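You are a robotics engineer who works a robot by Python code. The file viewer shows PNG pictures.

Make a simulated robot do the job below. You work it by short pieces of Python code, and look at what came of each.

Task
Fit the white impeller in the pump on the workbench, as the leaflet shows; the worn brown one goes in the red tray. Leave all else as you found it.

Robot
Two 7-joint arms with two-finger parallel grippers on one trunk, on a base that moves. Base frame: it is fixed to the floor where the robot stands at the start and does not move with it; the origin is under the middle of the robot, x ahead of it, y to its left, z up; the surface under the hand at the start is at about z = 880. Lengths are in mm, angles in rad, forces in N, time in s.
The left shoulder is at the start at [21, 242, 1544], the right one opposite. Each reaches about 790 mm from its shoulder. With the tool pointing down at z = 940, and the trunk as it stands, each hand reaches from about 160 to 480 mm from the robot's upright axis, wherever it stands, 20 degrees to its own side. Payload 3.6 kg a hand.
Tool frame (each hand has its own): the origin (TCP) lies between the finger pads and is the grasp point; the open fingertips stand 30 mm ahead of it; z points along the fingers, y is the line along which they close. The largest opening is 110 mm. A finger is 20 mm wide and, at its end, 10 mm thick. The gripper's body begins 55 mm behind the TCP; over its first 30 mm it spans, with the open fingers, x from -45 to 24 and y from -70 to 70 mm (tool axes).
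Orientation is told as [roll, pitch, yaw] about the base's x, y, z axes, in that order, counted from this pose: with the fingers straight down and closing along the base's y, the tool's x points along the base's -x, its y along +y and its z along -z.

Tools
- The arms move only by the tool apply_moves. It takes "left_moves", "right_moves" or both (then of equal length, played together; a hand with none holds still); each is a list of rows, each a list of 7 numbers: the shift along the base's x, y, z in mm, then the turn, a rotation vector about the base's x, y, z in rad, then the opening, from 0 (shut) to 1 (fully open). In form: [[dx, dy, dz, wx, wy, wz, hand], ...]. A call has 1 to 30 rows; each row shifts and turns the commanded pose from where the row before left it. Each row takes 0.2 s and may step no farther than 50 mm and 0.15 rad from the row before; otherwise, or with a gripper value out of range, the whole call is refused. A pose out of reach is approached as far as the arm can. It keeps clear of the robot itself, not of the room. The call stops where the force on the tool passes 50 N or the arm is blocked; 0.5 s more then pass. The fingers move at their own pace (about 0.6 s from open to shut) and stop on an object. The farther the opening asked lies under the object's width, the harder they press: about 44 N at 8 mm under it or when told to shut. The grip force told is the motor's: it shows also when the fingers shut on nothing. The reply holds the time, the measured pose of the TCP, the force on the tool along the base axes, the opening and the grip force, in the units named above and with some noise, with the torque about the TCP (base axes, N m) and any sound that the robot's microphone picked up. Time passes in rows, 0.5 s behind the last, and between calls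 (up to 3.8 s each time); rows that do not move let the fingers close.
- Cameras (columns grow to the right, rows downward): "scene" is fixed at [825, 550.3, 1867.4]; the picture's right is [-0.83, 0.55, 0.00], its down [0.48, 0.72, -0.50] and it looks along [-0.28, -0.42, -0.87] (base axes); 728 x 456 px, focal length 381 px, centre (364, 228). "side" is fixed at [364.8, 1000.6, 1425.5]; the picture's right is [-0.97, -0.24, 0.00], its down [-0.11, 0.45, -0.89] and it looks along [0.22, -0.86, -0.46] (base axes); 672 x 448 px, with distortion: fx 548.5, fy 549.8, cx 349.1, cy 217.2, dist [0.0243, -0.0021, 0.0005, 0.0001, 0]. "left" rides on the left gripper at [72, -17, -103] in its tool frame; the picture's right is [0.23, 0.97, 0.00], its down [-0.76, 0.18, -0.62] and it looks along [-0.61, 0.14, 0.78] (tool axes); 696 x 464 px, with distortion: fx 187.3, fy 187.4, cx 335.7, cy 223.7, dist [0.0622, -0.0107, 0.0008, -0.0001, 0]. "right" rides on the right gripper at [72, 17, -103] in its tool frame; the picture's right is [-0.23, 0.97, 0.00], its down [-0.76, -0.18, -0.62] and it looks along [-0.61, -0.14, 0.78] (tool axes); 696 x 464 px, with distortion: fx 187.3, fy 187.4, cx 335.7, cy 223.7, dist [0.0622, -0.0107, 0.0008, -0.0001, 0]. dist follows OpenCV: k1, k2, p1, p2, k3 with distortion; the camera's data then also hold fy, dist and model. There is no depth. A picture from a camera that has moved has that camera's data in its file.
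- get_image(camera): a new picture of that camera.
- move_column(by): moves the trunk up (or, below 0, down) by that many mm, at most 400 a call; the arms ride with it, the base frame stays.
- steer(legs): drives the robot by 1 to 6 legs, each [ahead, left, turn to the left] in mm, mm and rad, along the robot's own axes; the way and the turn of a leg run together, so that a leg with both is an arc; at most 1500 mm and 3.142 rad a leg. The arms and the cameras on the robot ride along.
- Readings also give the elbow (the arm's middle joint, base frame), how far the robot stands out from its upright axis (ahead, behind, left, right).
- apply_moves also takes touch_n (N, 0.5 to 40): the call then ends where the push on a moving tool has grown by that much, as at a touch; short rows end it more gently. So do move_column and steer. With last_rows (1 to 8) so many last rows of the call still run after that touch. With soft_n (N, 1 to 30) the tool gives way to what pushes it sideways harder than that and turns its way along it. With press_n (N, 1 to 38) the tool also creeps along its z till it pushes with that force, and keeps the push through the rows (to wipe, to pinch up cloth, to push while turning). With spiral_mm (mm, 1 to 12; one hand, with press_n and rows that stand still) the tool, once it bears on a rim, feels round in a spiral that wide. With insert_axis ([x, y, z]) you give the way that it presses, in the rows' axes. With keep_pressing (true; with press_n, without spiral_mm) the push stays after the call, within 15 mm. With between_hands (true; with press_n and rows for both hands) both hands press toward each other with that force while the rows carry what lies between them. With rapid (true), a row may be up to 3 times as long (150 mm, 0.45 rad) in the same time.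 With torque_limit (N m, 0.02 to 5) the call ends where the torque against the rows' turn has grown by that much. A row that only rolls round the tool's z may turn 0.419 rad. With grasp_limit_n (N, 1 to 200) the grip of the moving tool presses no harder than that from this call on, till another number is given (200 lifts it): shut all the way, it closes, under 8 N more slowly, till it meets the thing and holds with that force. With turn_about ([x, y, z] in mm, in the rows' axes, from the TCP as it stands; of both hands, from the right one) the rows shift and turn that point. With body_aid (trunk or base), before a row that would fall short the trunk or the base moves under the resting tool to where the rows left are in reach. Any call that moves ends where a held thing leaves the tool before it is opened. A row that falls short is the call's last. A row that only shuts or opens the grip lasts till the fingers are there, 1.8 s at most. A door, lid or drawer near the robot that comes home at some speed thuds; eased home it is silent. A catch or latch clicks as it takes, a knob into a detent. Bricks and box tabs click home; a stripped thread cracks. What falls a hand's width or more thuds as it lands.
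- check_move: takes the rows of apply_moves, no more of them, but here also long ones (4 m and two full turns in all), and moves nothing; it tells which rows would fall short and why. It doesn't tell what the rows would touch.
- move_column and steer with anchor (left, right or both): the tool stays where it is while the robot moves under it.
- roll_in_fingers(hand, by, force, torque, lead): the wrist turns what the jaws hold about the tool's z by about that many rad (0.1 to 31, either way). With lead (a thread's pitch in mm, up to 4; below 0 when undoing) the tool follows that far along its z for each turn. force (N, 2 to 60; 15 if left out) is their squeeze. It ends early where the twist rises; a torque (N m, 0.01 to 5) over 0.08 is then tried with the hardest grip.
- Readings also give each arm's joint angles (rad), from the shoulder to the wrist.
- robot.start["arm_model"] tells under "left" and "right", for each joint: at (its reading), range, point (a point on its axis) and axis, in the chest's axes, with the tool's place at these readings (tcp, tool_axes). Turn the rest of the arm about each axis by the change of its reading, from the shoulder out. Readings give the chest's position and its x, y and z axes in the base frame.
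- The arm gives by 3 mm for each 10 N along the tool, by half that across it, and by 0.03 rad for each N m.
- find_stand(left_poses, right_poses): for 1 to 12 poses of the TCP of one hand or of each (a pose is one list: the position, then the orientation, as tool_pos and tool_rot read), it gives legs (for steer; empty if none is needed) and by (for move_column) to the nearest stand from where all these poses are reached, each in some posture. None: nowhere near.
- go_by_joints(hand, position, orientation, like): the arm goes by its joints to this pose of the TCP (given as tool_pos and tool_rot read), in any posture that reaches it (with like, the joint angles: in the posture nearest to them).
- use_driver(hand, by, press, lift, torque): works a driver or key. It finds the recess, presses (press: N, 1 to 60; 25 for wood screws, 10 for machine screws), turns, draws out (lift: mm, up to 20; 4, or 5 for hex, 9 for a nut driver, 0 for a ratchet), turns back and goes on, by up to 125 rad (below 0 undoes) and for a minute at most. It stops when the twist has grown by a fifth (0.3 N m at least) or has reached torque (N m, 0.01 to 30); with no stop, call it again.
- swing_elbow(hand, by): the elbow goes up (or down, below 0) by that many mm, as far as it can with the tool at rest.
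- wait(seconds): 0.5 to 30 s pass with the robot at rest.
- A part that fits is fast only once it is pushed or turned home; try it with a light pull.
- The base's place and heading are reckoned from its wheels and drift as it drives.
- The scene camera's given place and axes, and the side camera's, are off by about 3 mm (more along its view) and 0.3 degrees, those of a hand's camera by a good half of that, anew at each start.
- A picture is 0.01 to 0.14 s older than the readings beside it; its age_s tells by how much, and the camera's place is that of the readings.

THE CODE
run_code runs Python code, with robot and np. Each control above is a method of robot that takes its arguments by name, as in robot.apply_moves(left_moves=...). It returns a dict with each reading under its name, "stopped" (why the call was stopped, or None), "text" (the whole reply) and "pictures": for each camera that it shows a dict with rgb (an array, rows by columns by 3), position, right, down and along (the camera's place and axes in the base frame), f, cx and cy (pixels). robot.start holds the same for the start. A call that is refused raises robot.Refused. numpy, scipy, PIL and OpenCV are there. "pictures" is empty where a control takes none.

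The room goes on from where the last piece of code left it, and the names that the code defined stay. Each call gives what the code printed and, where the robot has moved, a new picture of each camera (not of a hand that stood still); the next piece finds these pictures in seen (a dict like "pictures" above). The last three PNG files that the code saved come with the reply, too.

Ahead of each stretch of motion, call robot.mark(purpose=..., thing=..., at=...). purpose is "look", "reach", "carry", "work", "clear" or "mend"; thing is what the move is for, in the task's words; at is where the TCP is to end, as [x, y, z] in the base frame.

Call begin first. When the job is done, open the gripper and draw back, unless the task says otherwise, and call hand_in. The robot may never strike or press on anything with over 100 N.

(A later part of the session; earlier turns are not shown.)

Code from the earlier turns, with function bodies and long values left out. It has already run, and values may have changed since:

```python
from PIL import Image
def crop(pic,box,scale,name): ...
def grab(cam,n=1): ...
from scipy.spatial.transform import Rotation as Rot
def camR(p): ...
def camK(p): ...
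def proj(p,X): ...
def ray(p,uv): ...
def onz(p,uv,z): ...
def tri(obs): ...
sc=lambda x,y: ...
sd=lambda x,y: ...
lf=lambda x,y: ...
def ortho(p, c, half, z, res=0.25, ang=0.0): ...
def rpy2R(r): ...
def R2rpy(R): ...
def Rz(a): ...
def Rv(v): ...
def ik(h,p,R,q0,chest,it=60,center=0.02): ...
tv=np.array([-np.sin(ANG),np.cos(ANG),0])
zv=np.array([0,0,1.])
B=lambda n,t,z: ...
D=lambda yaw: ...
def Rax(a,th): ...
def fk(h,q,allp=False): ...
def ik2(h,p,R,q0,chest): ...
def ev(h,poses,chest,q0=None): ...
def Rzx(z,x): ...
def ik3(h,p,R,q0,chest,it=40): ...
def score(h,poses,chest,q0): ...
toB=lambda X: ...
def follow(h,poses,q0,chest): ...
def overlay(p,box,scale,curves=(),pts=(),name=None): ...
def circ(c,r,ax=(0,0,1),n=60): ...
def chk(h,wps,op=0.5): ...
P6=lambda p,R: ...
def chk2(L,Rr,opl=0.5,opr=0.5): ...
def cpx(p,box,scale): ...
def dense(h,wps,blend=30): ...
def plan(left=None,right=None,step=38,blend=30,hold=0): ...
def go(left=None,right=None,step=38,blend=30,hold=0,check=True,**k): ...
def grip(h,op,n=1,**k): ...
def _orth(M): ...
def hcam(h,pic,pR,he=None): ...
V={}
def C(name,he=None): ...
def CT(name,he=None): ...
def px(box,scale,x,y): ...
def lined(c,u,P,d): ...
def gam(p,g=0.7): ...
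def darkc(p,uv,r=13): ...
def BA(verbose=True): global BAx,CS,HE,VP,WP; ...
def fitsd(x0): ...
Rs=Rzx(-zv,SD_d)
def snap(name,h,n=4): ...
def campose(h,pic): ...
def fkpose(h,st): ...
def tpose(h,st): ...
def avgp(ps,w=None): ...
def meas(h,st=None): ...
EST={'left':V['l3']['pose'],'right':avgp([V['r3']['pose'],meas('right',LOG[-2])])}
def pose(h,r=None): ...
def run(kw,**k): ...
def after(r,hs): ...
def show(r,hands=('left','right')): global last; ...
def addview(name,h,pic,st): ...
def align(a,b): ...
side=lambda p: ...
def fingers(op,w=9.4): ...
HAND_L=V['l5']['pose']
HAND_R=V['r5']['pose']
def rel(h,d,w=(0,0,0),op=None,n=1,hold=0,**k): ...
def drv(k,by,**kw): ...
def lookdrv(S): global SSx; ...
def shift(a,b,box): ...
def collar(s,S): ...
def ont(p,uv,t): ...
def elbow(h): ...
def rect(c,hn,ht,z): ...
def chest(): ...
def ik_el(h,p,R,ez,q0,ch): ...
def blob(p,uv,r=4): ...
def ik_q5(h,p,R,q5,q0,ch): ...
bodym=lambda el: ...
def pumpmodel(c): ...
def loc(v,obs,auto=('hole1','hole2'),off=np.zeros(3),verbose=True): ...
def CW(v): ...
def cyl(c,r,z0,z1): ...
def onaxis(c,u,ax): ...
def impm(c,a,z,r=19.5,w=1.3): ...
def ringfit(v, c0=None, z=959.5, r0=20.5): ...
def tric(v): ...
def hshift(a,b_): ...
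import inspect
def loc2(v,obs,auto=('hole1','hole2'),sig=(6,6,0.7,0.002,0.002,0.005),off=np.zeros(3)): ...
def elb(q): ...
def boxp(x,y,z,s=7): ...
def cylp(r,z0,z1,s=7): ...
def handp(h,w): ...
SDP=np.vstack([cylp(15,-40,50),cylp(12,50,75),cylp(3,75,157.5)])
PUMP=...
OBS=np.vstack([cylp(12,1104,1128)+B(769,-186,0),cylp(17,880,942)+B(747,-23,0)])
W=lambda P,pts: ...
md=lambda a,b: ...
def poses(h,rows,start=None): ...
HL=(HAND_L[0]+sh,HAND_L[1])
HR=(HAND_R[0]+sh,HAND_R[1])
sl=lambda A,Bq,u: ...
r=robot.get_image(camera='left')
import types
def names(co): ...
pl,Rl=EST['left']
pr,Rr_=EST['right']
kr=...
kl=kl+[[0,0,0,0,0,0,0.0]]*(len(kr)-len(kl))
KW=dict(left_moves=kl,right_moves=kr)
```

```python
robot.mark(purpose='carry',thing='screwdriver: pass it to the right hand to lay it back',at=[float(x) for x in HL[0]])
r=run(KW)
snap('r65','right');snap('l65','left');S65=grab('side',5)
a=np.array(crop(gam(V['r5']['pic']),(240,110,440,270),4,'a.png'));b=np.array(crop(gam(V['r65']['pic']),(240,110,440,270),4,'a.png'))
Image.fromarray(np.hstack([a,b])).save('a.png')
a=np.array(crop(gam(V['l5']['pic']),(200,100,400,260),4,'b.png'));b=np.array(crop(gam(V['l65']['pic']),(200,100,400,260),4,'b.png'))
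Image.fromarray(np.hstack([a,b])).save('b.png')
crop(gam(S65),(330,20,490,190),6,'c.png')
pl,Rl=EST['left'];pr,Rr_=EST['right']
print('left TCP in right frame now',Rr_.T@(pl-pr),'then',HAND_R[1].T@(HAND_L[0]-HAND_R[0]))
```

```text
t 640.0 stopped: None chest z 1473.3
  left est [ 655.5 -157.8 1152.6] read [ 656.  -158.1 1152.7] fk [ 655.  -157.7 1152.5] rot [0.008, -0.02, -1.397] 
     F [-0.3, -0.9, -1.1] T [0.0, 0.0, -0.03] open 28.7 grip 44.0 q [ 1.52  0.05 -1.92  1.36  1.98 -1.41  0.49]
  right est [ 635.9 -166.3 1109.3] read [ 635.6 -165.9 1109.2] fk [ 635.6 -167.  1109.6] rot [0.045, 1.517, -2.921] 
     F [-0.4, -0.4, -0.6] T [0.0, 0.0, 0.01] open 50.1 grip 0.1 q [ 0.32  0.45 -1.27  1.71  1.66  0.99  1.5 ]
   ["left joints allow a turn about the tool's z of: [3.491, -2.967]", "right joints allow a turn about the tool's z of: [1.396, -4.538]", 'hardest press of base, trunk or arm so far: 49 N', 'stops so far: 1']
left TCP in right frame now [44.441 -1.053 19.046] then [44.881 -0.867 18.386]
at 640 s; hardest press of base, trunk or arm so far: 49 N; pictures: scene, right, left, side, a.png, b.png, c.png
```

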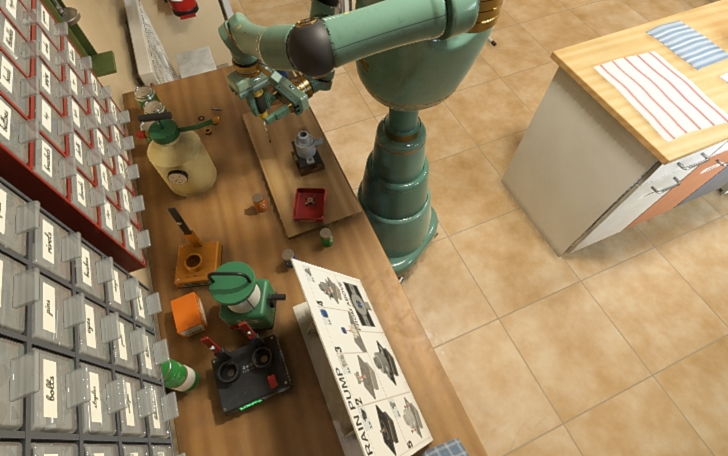

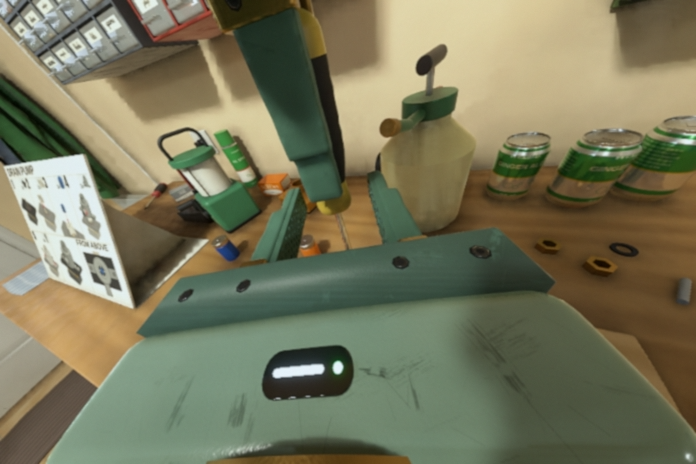

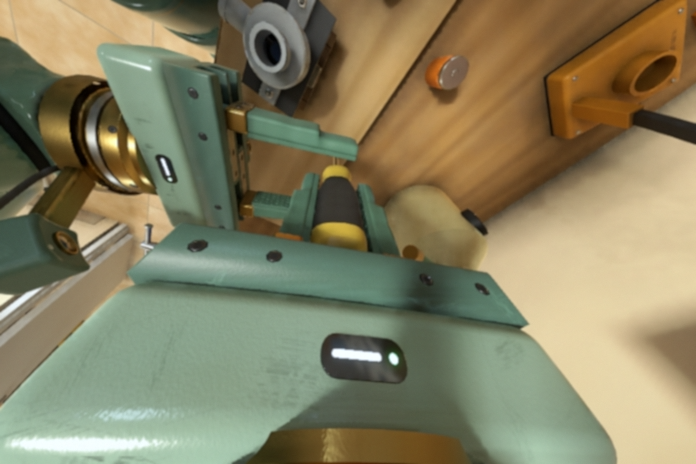

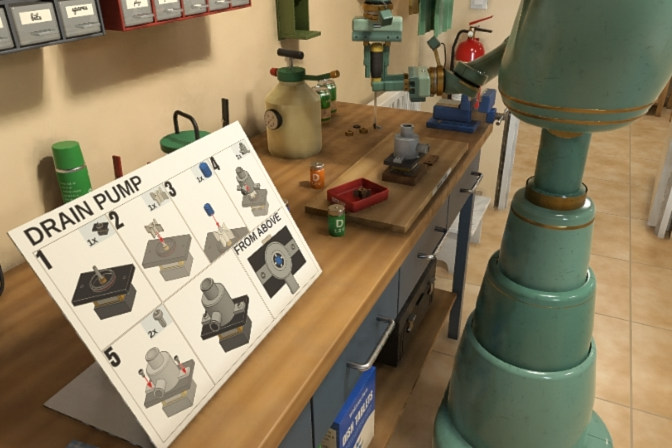

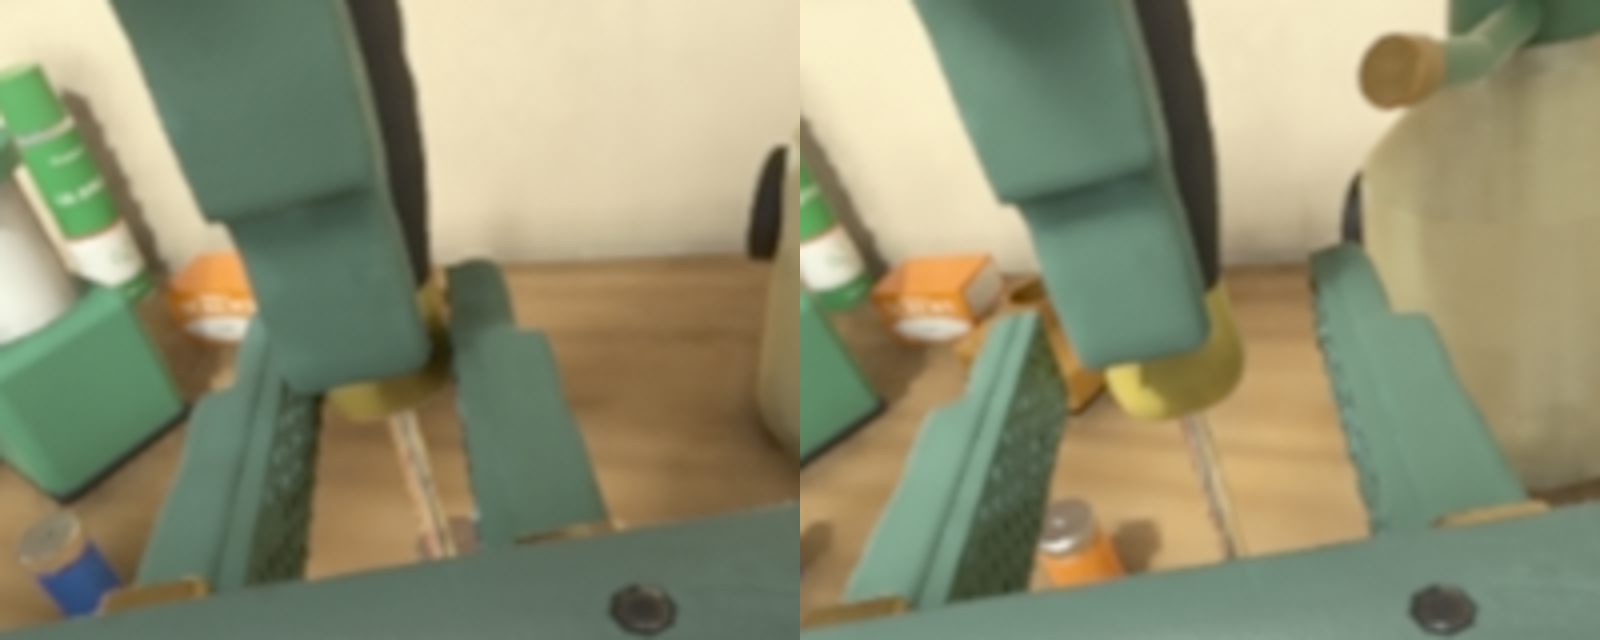

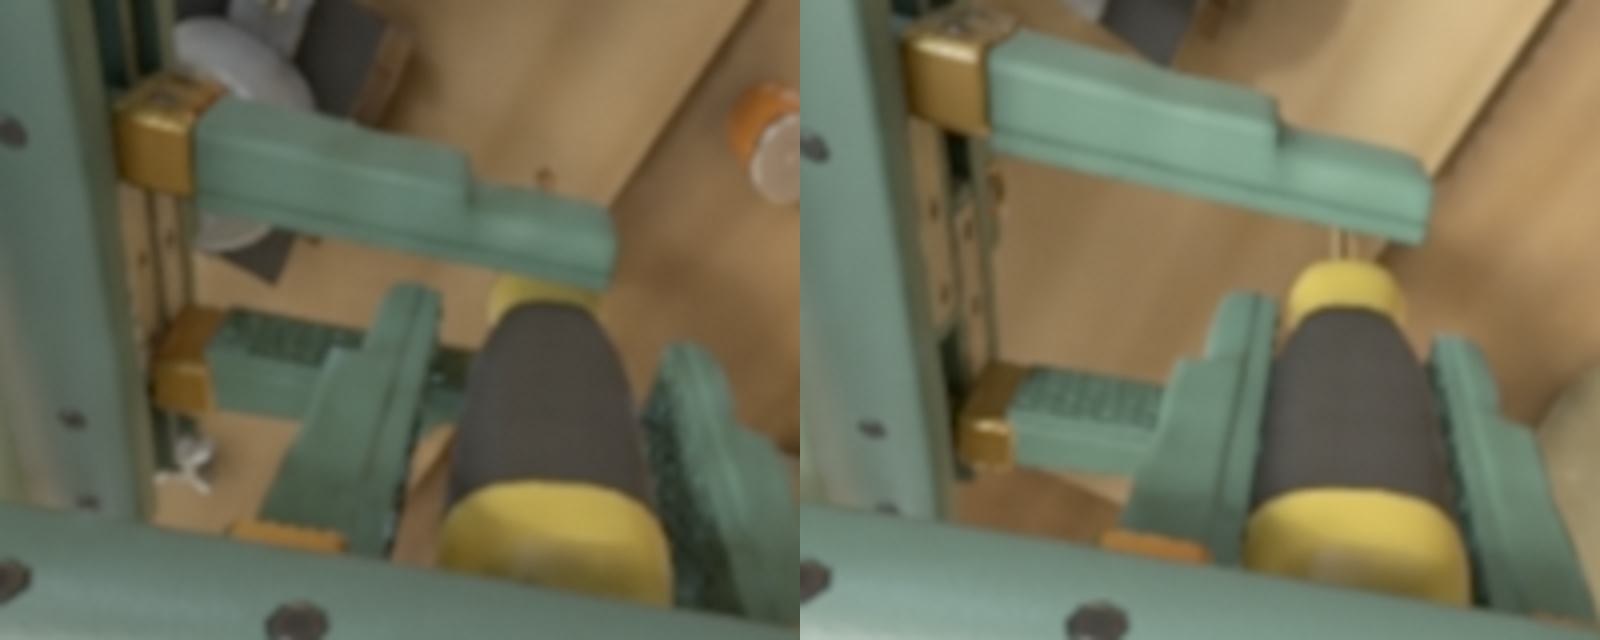

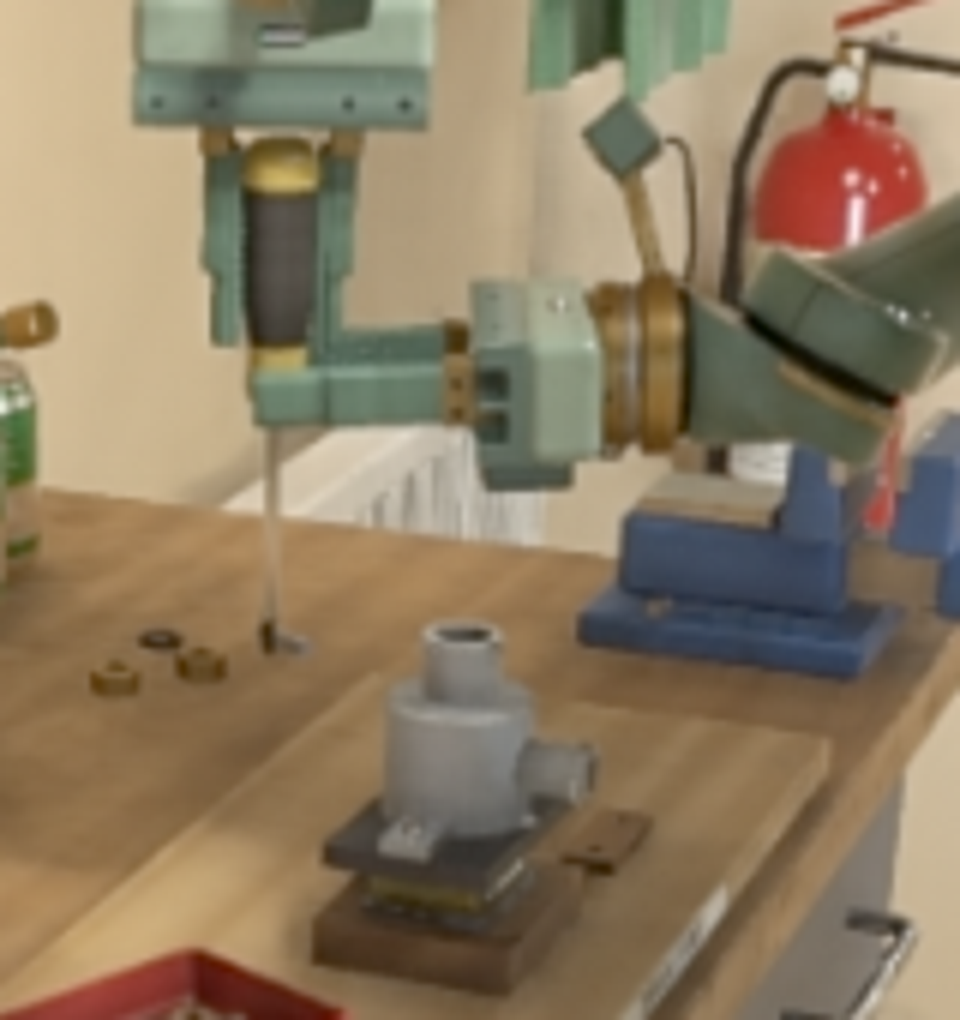

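```python
robot.mark(purpose='reach',thing='screwdriver: right hand takes it',at=[float(x) for x in EST['right'][0]])
r=grip('right',0.0)
if 22<r['right_opening']<29 and r['right_grip_force']>30:
    robot.mark(purpose='clear',thing='screwdriver: left hand lets go',at=[float(x) for x in EST['left'][0]])
    r=grip('left',0.42)
snap('r66','right');snap('l66','left');S66=grab('side',5)
a=np.array(crop(gam(V['r5']['pic']),(240,110,440,270),4,'a.png'));b=np.array(crop(gam(V['r66']['pic']),(240,110,440,270),4,'a.png'))
Image.fromarray(np.hstack([a,b])).save('a.png')
crop(gam(S66),(330,20,490,190),6,'c.png')
```

```text
t 640.6 stopped: None chest z 1473.3
  right est [ 635.8 -166.3 1109.4] read [ 635.8 -165.8 1110.1] fk [ 634.9 -166.6 1109.4] rot [0.051, 1.516, -2.913] 
     F [0.9, 3.2, -0.1] T [-0.05, 0.05, 0.02] open 26.2 grip 44.0 q [ 0.32  0.45 -1.27  1.72  1.66  0.98  1.5 ]
   ["right joints allow a turn about the tool's z of: [1.396, -4.538]", 'hardest press of base, trunk or arm so far: 49 N', 'stops so far: 1']
t 641.2 stopped: None chest z 1473.3
  left est [ 655.4 -157.5 1152.6] read [ 655.  -156.7 1152.9] fk [ 654.9 -155.9 1152.3] rot [0.008, -0.024, -1.397] 
     F [-0.4, 0.3, 0.1] T [-0.06, 0.0, -0.02] open 45.5 grip 0.0 q [ 1.52  0.06 -1.92  1.36  1.98 -1.4   0.49]
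   ["left joints allow a turn about the tool's z of: [3.491, -2.967]", 'hardest press of base, trunk or arm so far: 49 N', 'stops so far: 1']
at 641 s; hardest press of base, trunk or arm so far: 49 N; pictures: scene, right, left, side, a.png, c.png
```

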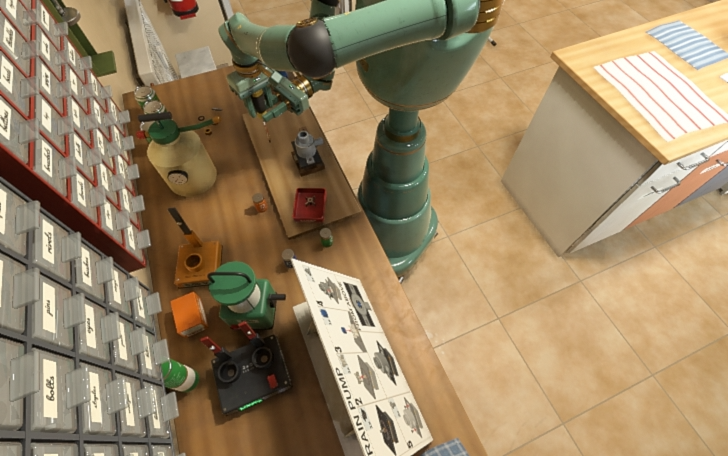

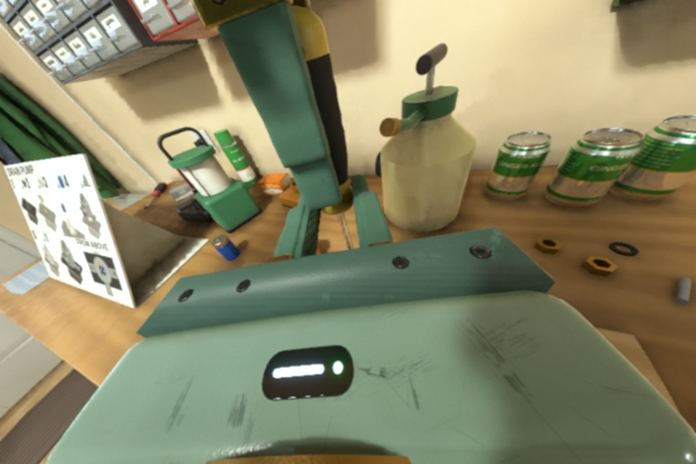

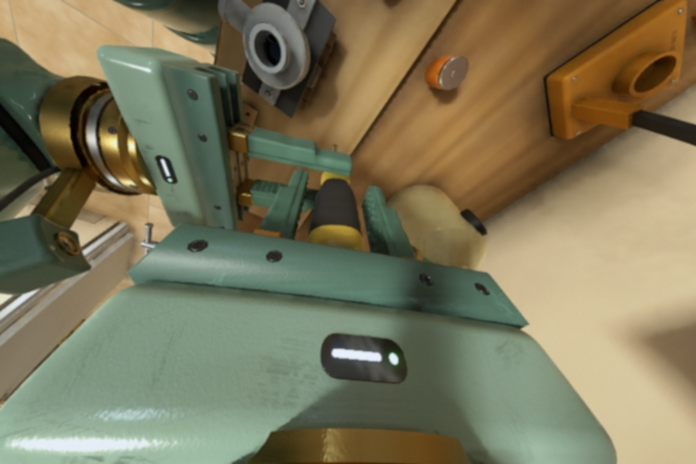

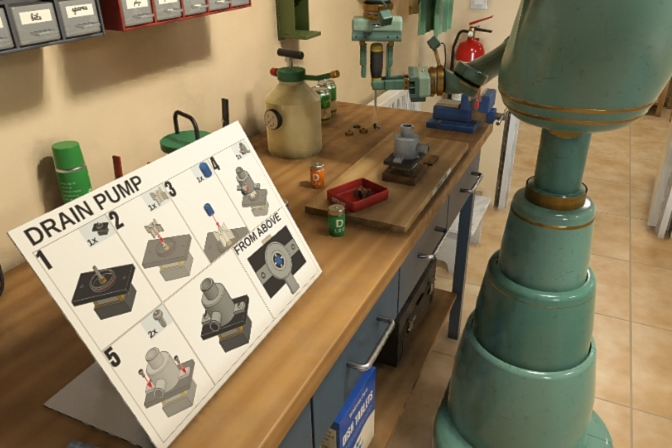

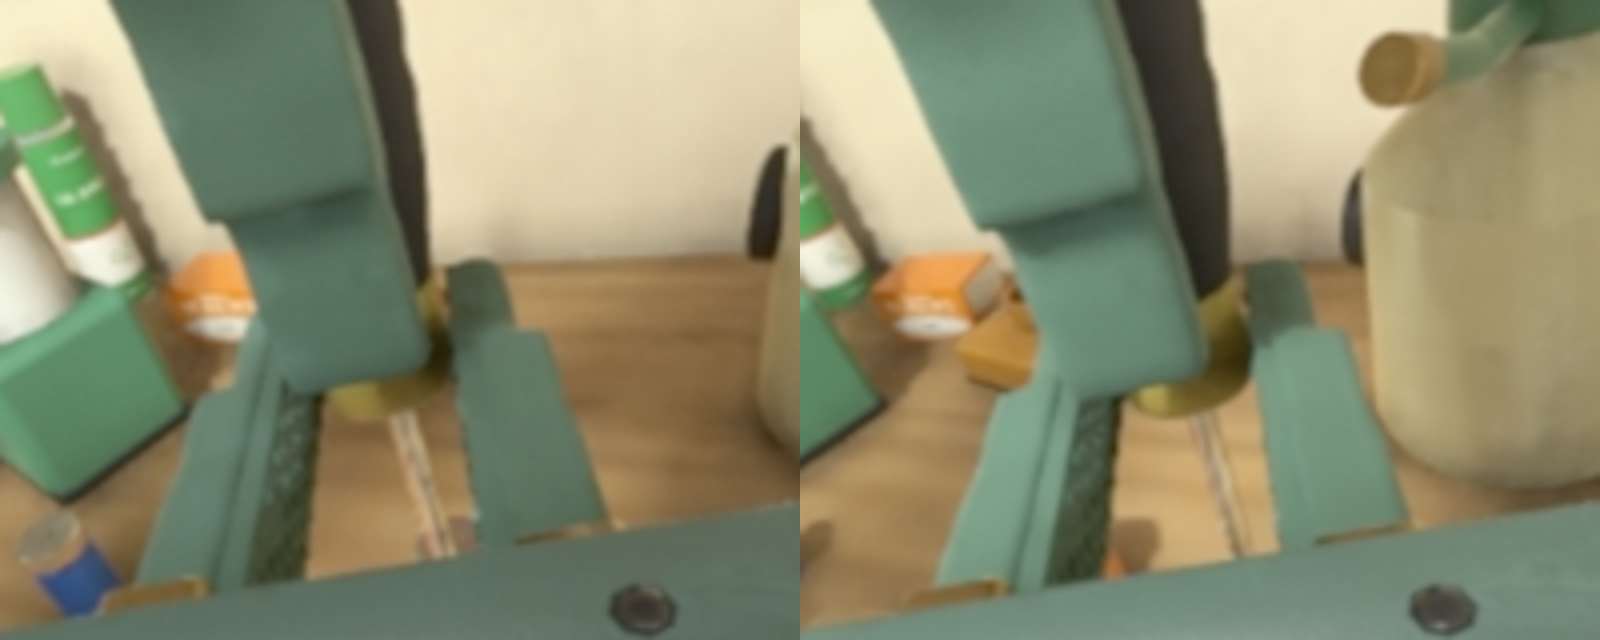

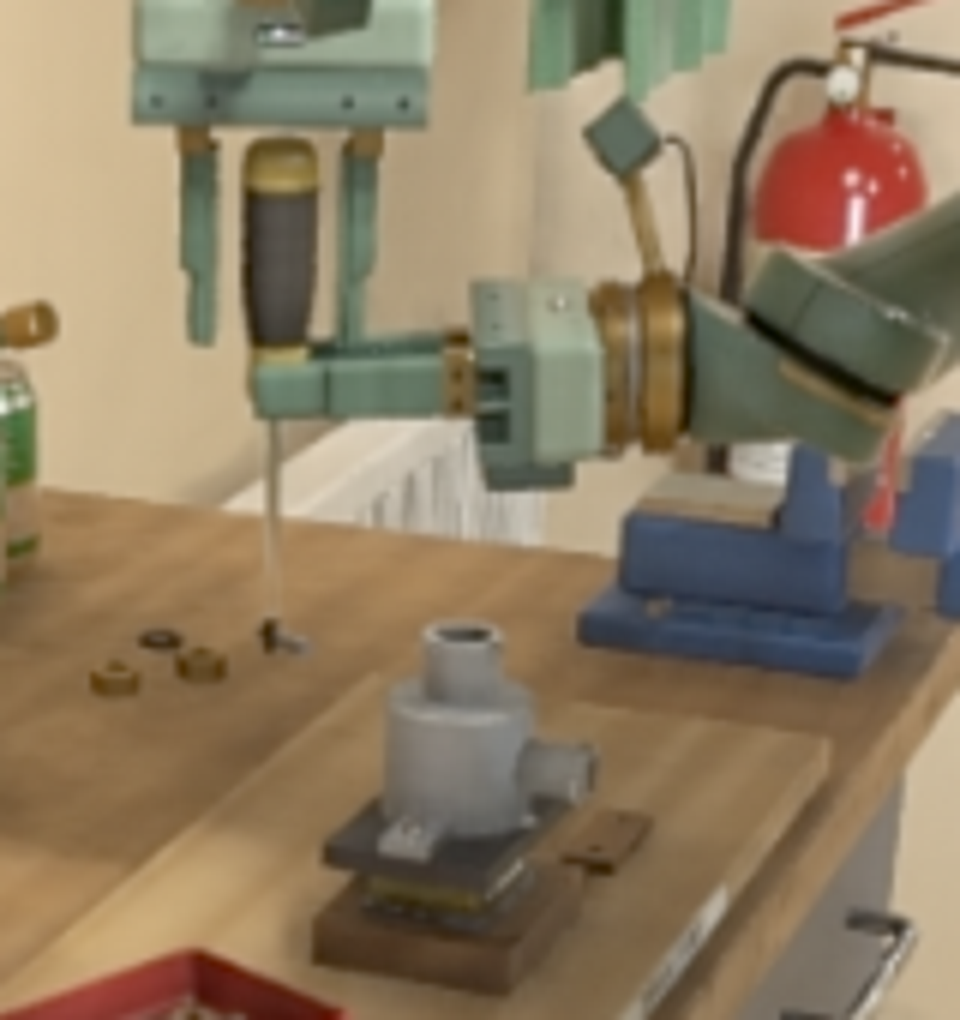

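```python
pl,Rl=EST['left'];pr,Rr_=EST['right']
SDR=(W((pl,Rl),SDP)-pr)@Rr_
LREST=(B(545,110,1185),D(-0.5))
PUT=B(664,-189,935.3)
kl=plan(left=[(pl+70*Rl[:,0]+18*zv,Rl),LREST+(0.6,)],blend=25,step=36)['left_moves']
kr=[[0,0,0,0,0,0,0.0]]*3+plan(right=[(B(666,-194,1035),Rs),(PUT+9*zv,Rs)],blend=30,step=32,hold=1)['right_moves']
kl=kl+[[0,0,0,0,0,0,0.6]]*(len(kr)-len(kl));KW=dict(left_moves=kl,right_moves=kr)
print(len(kl),robot.check_move(left_moves=kl+[[0,0,0,0,0,0,0.6]],right_moves=kr+[[0,0,-14,0,0,0,0.0]])['text'],max(np.linalg.norm(w[3:6]) for w in kl+kr))
for i,(a,b) in enumerate(zip(poses('left',kl),poses('right',kr))):
    Lp=W(a,handp('left',46));Sp=W(b,SDR);Rp=W(b,handp('right',26))
    print(i,toB(a[0]).round(),toB(b[0]).round(),'R-L %.0f L-S %.0f R-pump %.0f S-pump %.0f obs %.0f zmin %.0f'%(md(Rp,Lp),md(Lp,Sp),md(Rp,PUMP),md(Sp,PUMP),md(np.vstack([Lp,Sp,Rp]),OBS),Sp[:,2].min()))
```

```text
Traceback (most recent call last):
  File "code105", line 8, in <module>
    print(len(kl),robot.check_move(left_moves=kl+[[0,0,0,0,0,0,0.6]],right_moves=kr+[[0,0,-14,0,0,0,0.0]])['text'],max(np.linalg.norm(w[3:6]) for w in kl+kr))
                  ~~~~~~~~~~~~~~~~^^^^^^^^^^^^^^^^^^^^^^^^^^^^^^^^^^^^^^^^^^^^^^^^^^^^^^^^^^^^^^^^^^^^^^^^
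Refused: the rows must be a list of 1 to 30 entries
at 641 s; hardest press of base, trunk or arm so far: 49 N; pictures: none, as the robot has not moved
```

```python
kl=plan(left=[(pl+70*Rl[:,0]+18*zv,Rl),LREST+(0.6,)],blend=25,step=36)['left_moves']
kr=[[0,0,0,0,0,0,0.0]]*3+plan(right=[(B(666,-194,1035),Rs),(PUT+9*zv,Rs)],blend=30,step=37,hold=1)['right_moves']
kl=kl+[[0,0,0,0,0,0,0.6]]*(len(kr)-len(kl));KW=dict(left_moves=kl,right_moves=kr)
print(len(kl),robot.check_move(left_moves=kl+[[0,0,0,0,0,0,0.6]],right_moves=kr+[[0,0,-14,0,0,0,0.0]])['text'],max(np.linalg.norm(w[3:6]) for w in kl+kr))
for i,(a,b) in enumerate(zip(poses('left',kl),poses('right',kr))):
    Lp=W(a,handp('left',46));Sp=W(b,SDR);Rp=W(b,handp('right',26))
    print(i,toB(a[0]).round(),toB(b[0]).round(),'R-L %.0f L-S %.0f R-pump %.0f S-pump %.0f obs %.0f zmin %.0f'%(md(Rp,Lp),md(Lp,Sp),md(Rp,PUMP),md(Sp,PUMP),md(np.vstack([Lp,Sp,Rp]),OBS),Sp[:,2].min()))
```

```text
27 every row is in reach 0.1201274738002941
0 [ 652. -147. 1155.] [ 636. -166. 1109.] R-L 6 L-S 8 R-pump 38 S-pump 66 obs 79 zmin 995
1 [ 644. -126. 1161.] [ 636. -166. 1109.] R-L 11 L-S 19 R-pump 38 S-pump 66 obs 85 zmin 995
2 [ 633.  -97. 1167.] [ 636. -166. 1109.] R-L 28 L-S 31 R-pump 38 S-pump 66 obs 85 zmin 995
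3 [ 621.  -68. 1171.] [ 636. -167. 1108.] R-L 41 L-S 54 R-pump 39 S-pump 63 obs 85 zmin 993
4 [ 609.  -38. 1173.] [ 638. -168. 1105.] R-L 54 L-S 89 R-pump 41 S-pump 57 obs 84 zmin 990
5 [ 596.   -9. 1176.] [ 639. -169. 1101.] R-L 77 L-S 127 R-pump 43 S-pump 50 obs 79 zmin 985
6 [ 584.   20. 1178.] [ 641. -171. 1097.] R-L 97 L-S 163 R-pump 45 S-pump 43 obs 72 zmin 982
7 [ 571.   49. 1180.] [ 642. -172. 1093.] R-L 110 L-S 198 R-pump 46 S-pump 38 obs 65 zmin 980
8 [ 559.   78. 1182.] [ 644. -174. 1089.] R-L 130 L-S 233 R-pump 48 S-pump 33 obs 58 zmin 978
9 [ 549.  100. 1184.] [ 646. -175. 1085.] R-L 148 L-S 260 R-pump 49 S-pump 29 obs 53 zmin 977
10 [ 545.  110. 1185.] [ 647. -177. 1081.] R-L 156 L-S 275 R-pump 49 S-pump 27 obs 50 zmin 977
11 [ 545.  110. 1185.] [ 649. -178. 1077.] R-L 153 L-S 276 R-pump 50 S-pump 26 obs 51 zmin 977
12 [ 545.  110. 1185.] [ 650. -180. 1073.] R-L 144 L-S 270 R-pump 50 S-pump 25 obs 53 zmin 978
13 [ 545.  110. 1185.] [ 652. -181. 1069.] R-L 136 L-S 265 R-pump 51 S-pump 26 obs 57 zmin 980
14 [ 545.  110. 1185.] [ 654. -183. 1065.] R-L 130 L-S 260 R-pump 51 S-pump 28 obs 62 zmin 982
15 [ 545.  110. 1185.] [ 655. -184. 1061.] R-L 128 L-S 255 R-pump 51 S-pump 30 obs 69 zmin 984
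16 [ 545.  110. 1185.] [ 657. -186. 1057.] R-L 130 L-S 251 R-pump 51 S-pump 34 obs 65 zmin 987
17 [ 545.  110. 1185.] [ 659. -187. 1053.] R-L 135 L-S 248 R-pump 52 S-pump 39 obs 53 zmin 990
18 [ 545.  110. 1185.] [ 660. -189. 1049.] R-L 145 L-S 245 R-pump 53 S-pump 45 obs 43 zmin 993
19 [ 545.  110. 1185.] [ 662. -190. 1045.] R-L 158 L-S 243 R-pump 56 S-pump 51 obs 35 zmin 996
20 [ 545.  110. 1185.] [ 663. -192. 1041.] R-L 174 L-S 243 R-pump 59 S-pump 57 obs 30 zmin 999
21 [ 545.  110. 1185.] [ 665. -193. 1037.] R-L 192 L-S 244 R-pump 61 S-pump 63 obs 25 zmin 1000
22 [ 545.  110. 1185.] [ 666. -193. 1018.] R-L 202 L-S 255 R-pump 51 S-pump 62 obs 22 zmin 981
23 [ 545.  110. 1185.] [ 665. -191.  984.] R-L 203 L-S 277 R-pump 27 S-pump 55 obs 25 zmin 947
24 [ 545.  110. 1185.] [ 664. -190.  957.] R-L 207 L-S 295 R-pump 13 S-pump 55 obs 44 zmin 920
25 [ 545.  110. 1185.] [ 664. -189.  944.] R-L 209 L-S 305 R-pump 11 S-pump 58 obs 48 zmin 907
26 [ 545.  110. 1185.] [ 664. -189.  944.] R-L 209 L-S 305 R-pump 11 S-pump 58 obs 48 zmin 907
at 641 s; hardest press of base, trunk or arm so far: 49 N; pictures: scene, side
```

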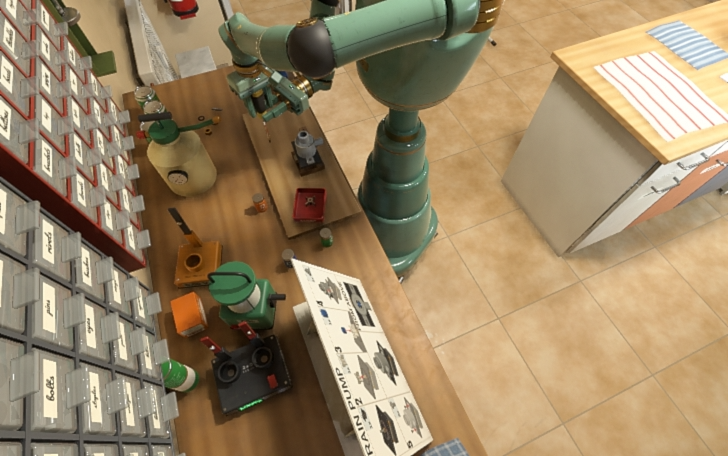

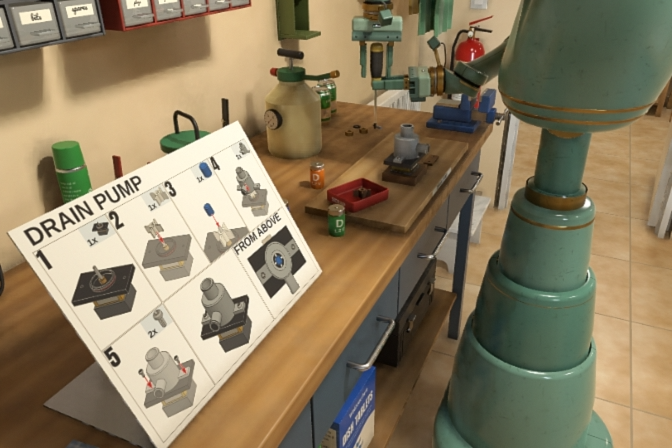

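```python
kl=plan(left=[(pl+70*Rl[:,0]+22*zv,Rl),LREST+(0.6,)],blend=25,step=36)['left_moves']
kr=[[0,0,0,0,0,0,0.0]]*3+plan(right=[(B(662,-194,1035),Rs),(PUT+9*zv,Rs)],blend=30,step=36)['right_moves']
kl=kl+[[0,0,0,0,0,0,0.6]]*(len(kr)-len(kl));KW=dict(left_moves=kl,right_moves=kr)
assert 'every row' in robot.check_move(**KW)['text']
robot.mark(purpose='carry',thing='screwdriver back to its place on the board',at=[float(x) for x in PUT])
r=run(KW)
if r['stopped'] is None and np.linalg.norm(EST['right'][0]-PUT-9*zv)<4:
    r=rel('right',-12*zv,n=5,touch_n=3)
snap('r67','right');S67=grab('side',5)
Image.fromarray(np.hstack([gam(V[v]['pic'])['rgb'] for v in ('r3','r67')])).save('a.png')
crop(gam(S67),(330,80,460,200),7,'c.png')
```

```text
t 647.2 stopped: None chest z 1473.6
  left est [ 544.9  111.3 1185.5] read [ 545.4  111.9 1186.2] fk [ 544.4  111.5 1185. ] rot [-0.004, 0.003, -0.679] 
     F [0.4, 0.4, 0.0] T [-0.01, 0.0, -0.01] open 65.8 grip 0.1 q [ 1.8   0.96 -2.2   2.22  1.77 -1.35  1.14]
  right est [ 664.6 -188.5  943.8] read [ 665.6 -188.4  943.8] fk [ 664.  -188.4  943.5] rot [-0.001, -0.004, 1.463] 
     F [-0.4, 0.9, 0.5] T [0.01, 0.01, 0.01] open 26.2 grip 43.6 q [ 0.5  -0.2  -0.37  0.84  2.66  1.64  1.43]
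   ["left joints allow a turn about the tool's z of: [4.189, -1.92]", "right joints allow a turn about the tool's z of: [0.0, -4.538]", 'hardest press of base, trunk or arm so far: 49 N', 'stops so far: 1']
t 648.7 stopped: stopped in row 5 (right hand): the force on the tool changed by as much as was asked; the commanded pose now lies on the row's line, as far along as the tool got chest z 1473.5
  right est [ 665.3 -188.1  934.7] read [ 665.8 -188.2  934.3] fk [ 664.7 -188.   935.1] rot [0.001, -0.004, 1.463] 
     F [-1.1, -0.4, 0.9] T [-0.03, 0.0, 0.02] open 26.2 grip 43.8 q [ 0.52 -0.22 -0.34  0.78  2.67  1.58  1.44]
   ["right joints allow a turn about the tool's z of: [0.0, -4.538]", 'hardest press of base, trunk or arm so far: 49 N', 'stops so far: 1', "stopped in row 5 (right hand): the force on the tool changed by as much as was asked; the commanded pose now lies on the row's line, as far along as the tool got"]
at 649 s; hardest press of base, trunk or arm so far: 49 N; pictures: scene, right, left, side, a.png, c.png
```

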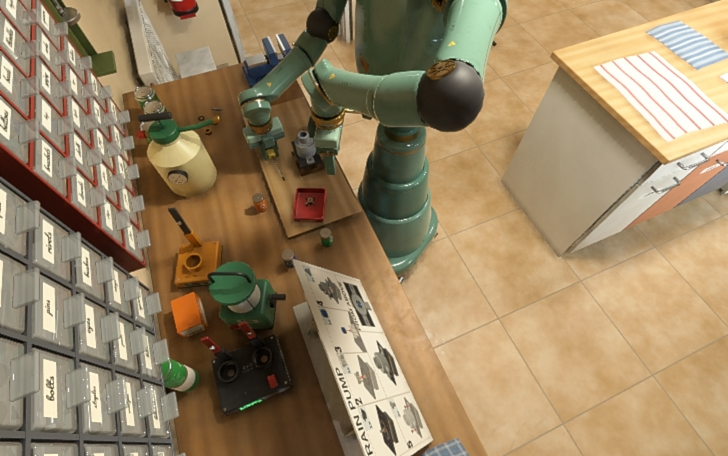

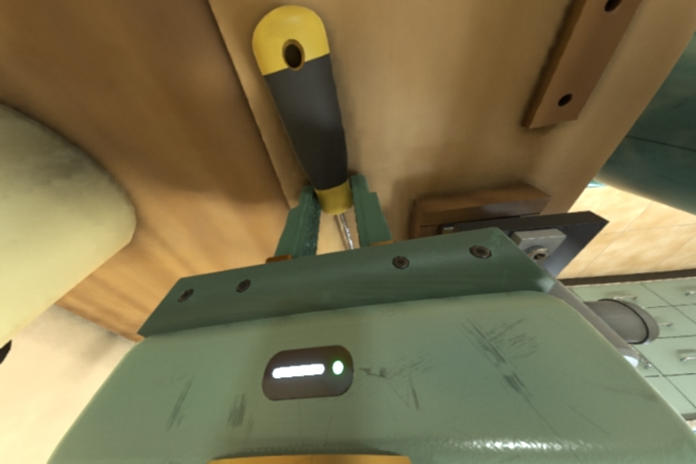

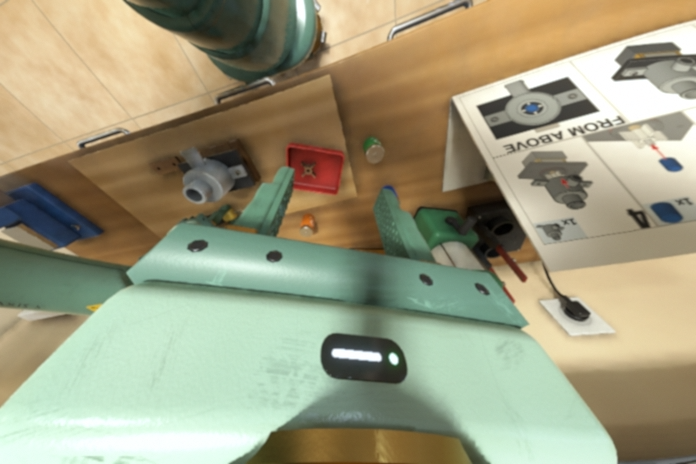

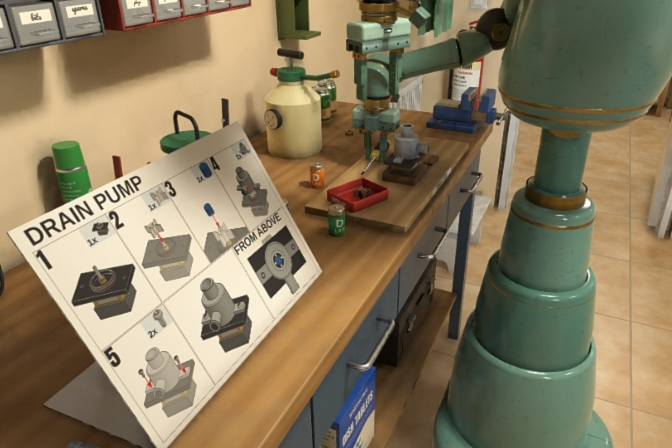

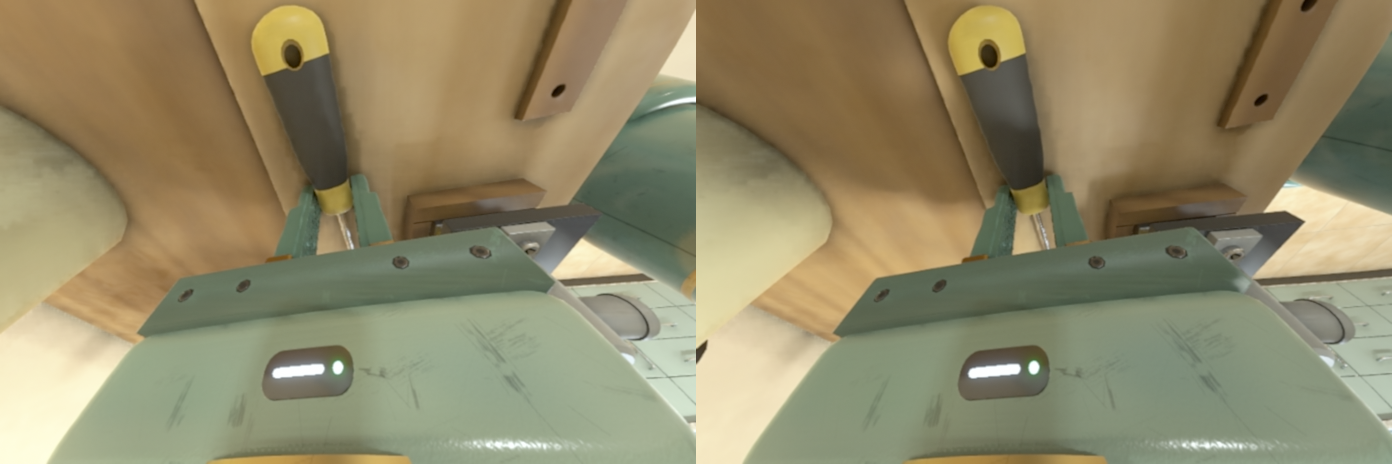

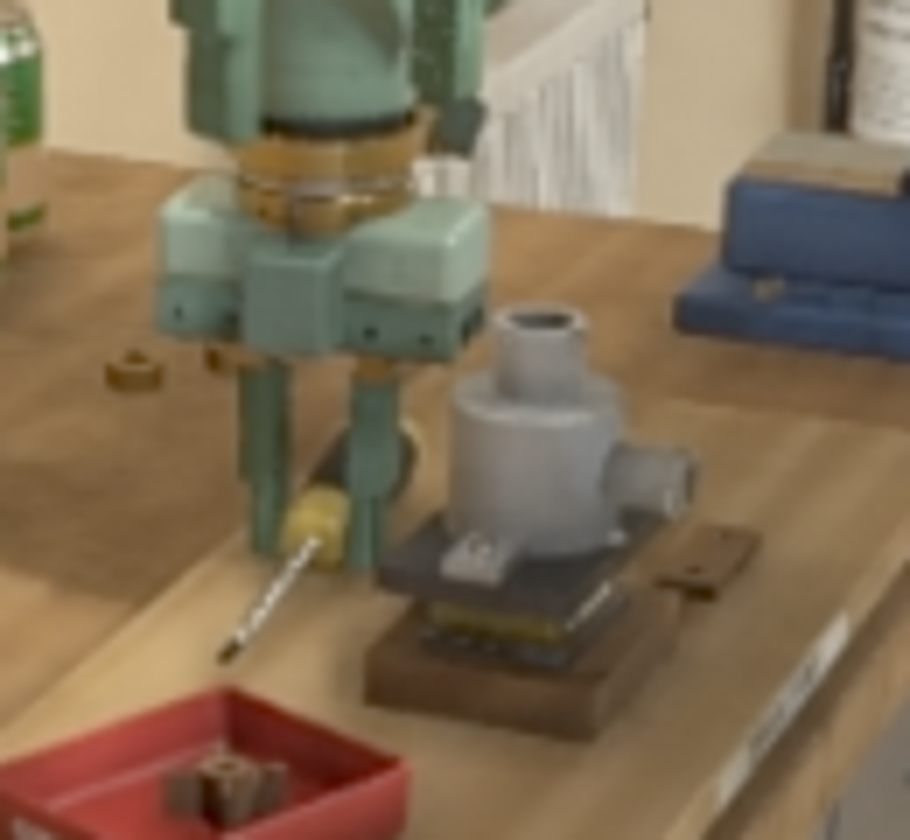

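```python
robot.mark(purpose='clear',thing='screwdriver',at=[float(x) for x in B(590,-330,1110)])
r=grip('right',0.42)
snap('r68','right')
Image.fromarray(np.hstack([gam(V[v]['pic'])['rgb'] for v in ('r67','r68')])).save('a.png')
a=np.array(crop(gam(V['r3']['pic']),(490,205,580,275),9,'b.png'));b=np.array(crop(gam(V['r68']['pic']),(497,208,587,278),9,'b.png'))
Image.fromarray(np.hstack([a,b])).save('b.png')
```

```text
t 649.3 stopped: None chest z 1473.5
  right est [ 665.4 -188.1  934.6] read [ 666.3 -188.1  933.8] fk [ 665.2 -188.5  934.5] rot [0.001, -0.002, 1.463] 
     F [0.0, 0.0, -0.1] T [0.0, 0.01, 0.0] open 46.2 grip 0.0 q [ 0.52 -0.22 -0.34  0.77  2.67  1.58  1.44]
   ["right joints allow a turn about the tool's z of: [0.0, -4.538]", 'hardest press of base, trunk or arm so far: 49 N', 'stops so far: 1']
at 649 s; hardest press of base, trunk or arm so far: 49 N; pictures: scene, right, side, a.png, b.png
```

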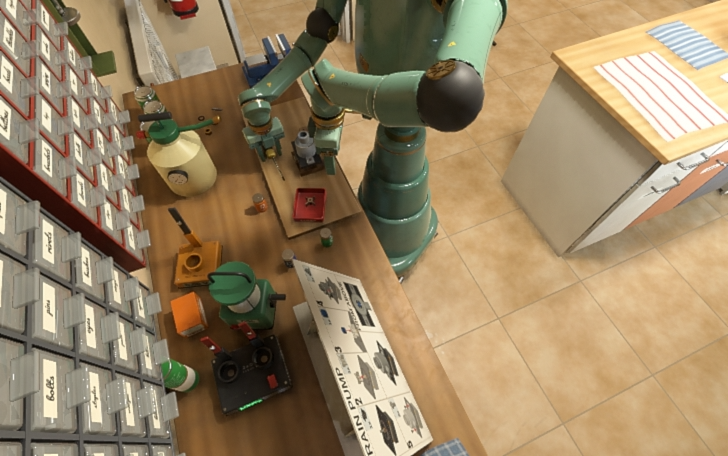

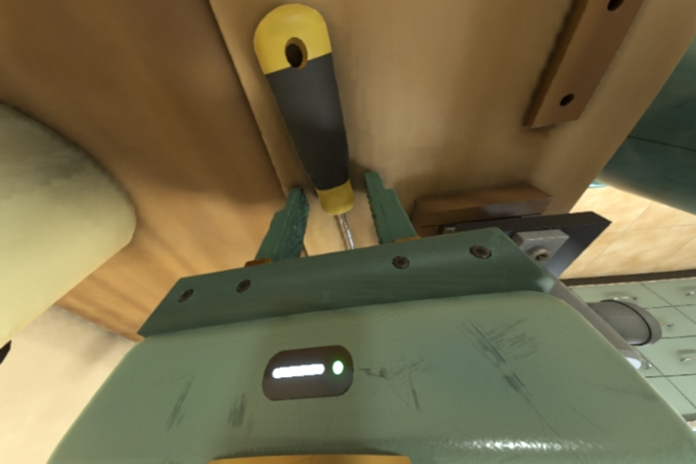

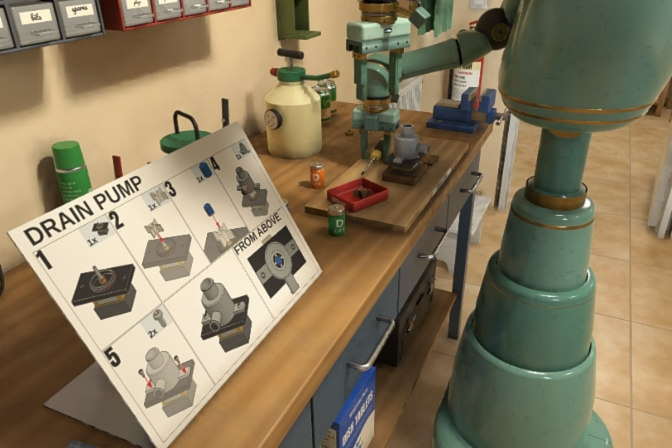

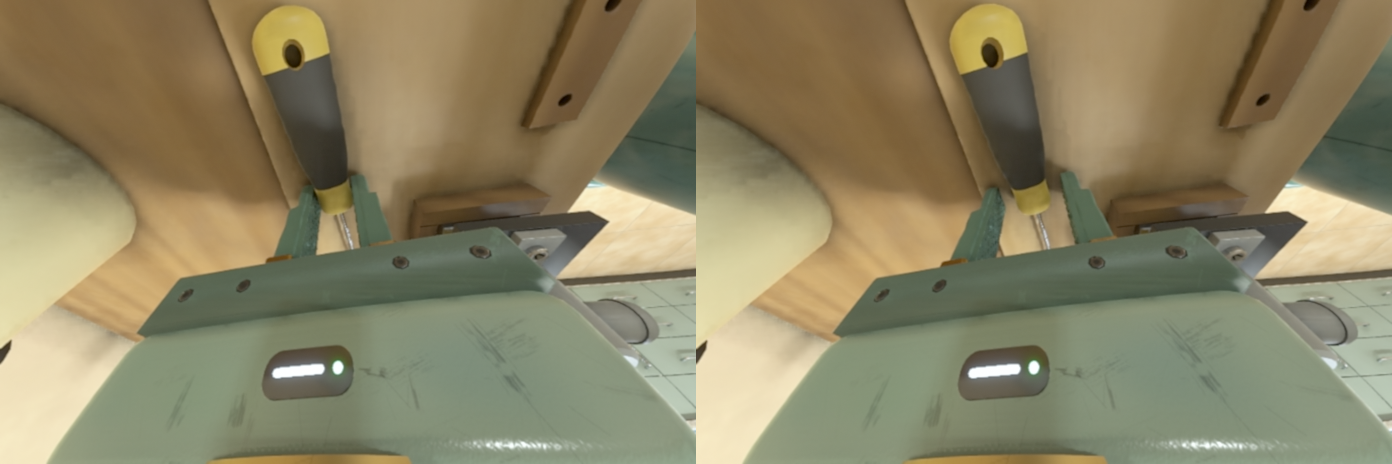

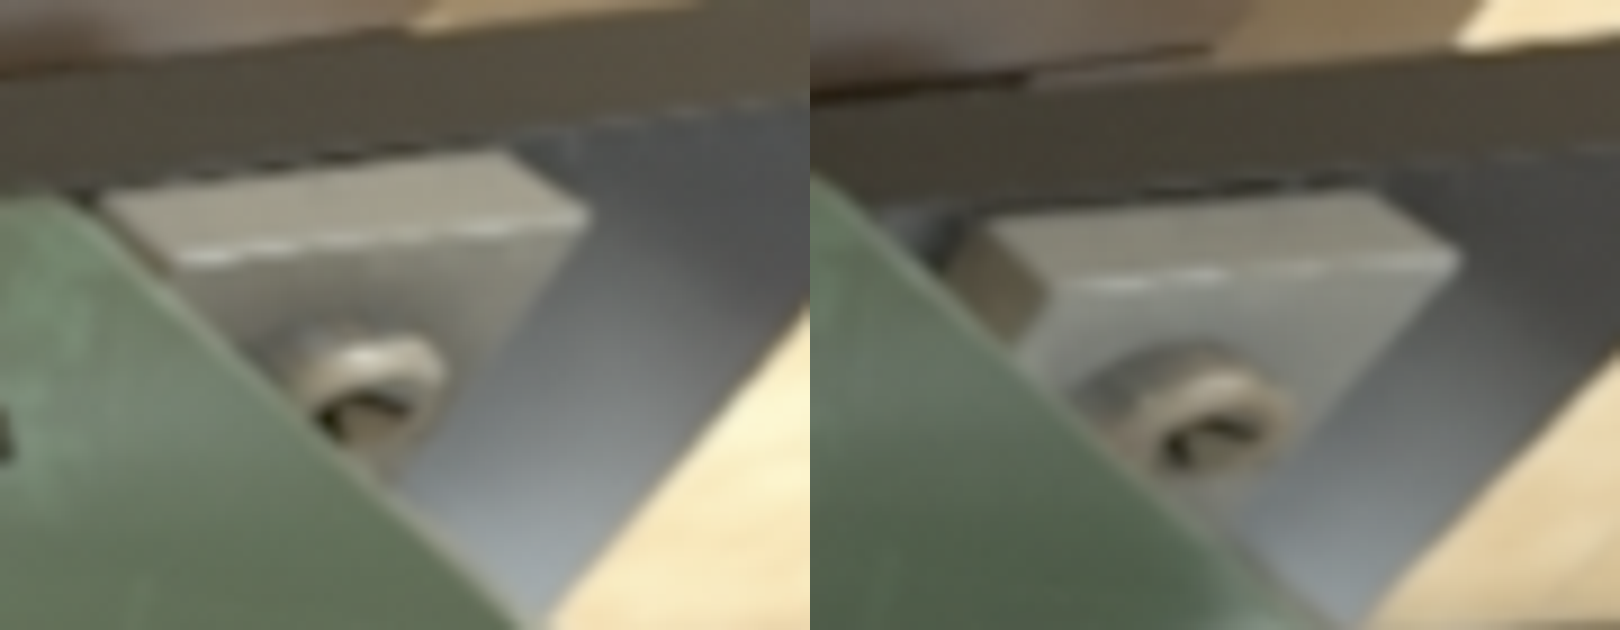

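```python
pr,Rr_=EST['right']
REND=B(590,-330,1110)
KW=plan(right=[(pr+55*zv-6*tv,Rr_),(REND,D(1.1),0.7)],blend=22,step=34)
print(robot.check_move(**KW)['text'])
cl=[(md(W(b,handp('right',110*b[2])),PUMP),md(W(b,handp('right',110*b[2])),OBS)) for b in poses('right',KW['right_moves'])];print(np.round(cl).T)
assert np.min(cl)>8 and 'every row' in robot.check_move(**KW)['text']
r=run(KW)
snap('r69','right');S69=grab('side',6);Sc69=grab('scene',6)
st=robot.start['pictures']
a=np.array(crop(st['scene'],(100,20,420,456),2.5,'a.png'));b=np.array(crop(Sc69,(100,20,420,456),2.5,'a.png'))
Image.fromarray(np.hstack([a,b])).save('a.png')
a=np.array(crop(st['side'],(0,40,520,290),2.8,'b.png'));b=np.array(crop(S69,(0,40,520,290),2.8,'b.png'))
Image.fromarray(np.vstack([a,b])).save('b.png')
L69=grab('left',6);crop(gam(L69),(440,20,696,280),4.5,'c.png')
```

```text
every row is in reach
[[ 13.  22.  34.  41.  63.  88. 114. 139. 157. 165.]
 [ 47.  34.  27.  36.  48.  69.  95. 124. 147. 159.]]
t 651.9 stopped: None chest z 1473.5
  right est [ 589.4 -329.9 1111.4] read [ 589.6 -330.6 1112. ] fk [ 588.7 -329.2 1111.8] rot [-0.007, 0.002, 0.925] 
     F [0.2, -0.5, 0.2] T [0.0, 0.03, 0.04] open 78.0 grip 0.0 q [ 0.3   0.32 -0.42  1.94  2.36  2.8   1.37]
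   ["right joints allow a turn about the tool's z of: [1.745, -4.712]", 'hardest press of base, trunk or arm so far: 49 N', 'stops so far: 1']
at 652 s; hardest press of base, trunk or arm so far: 49 N; pictures: scene, right, side, a.png, b.png, c.png
```

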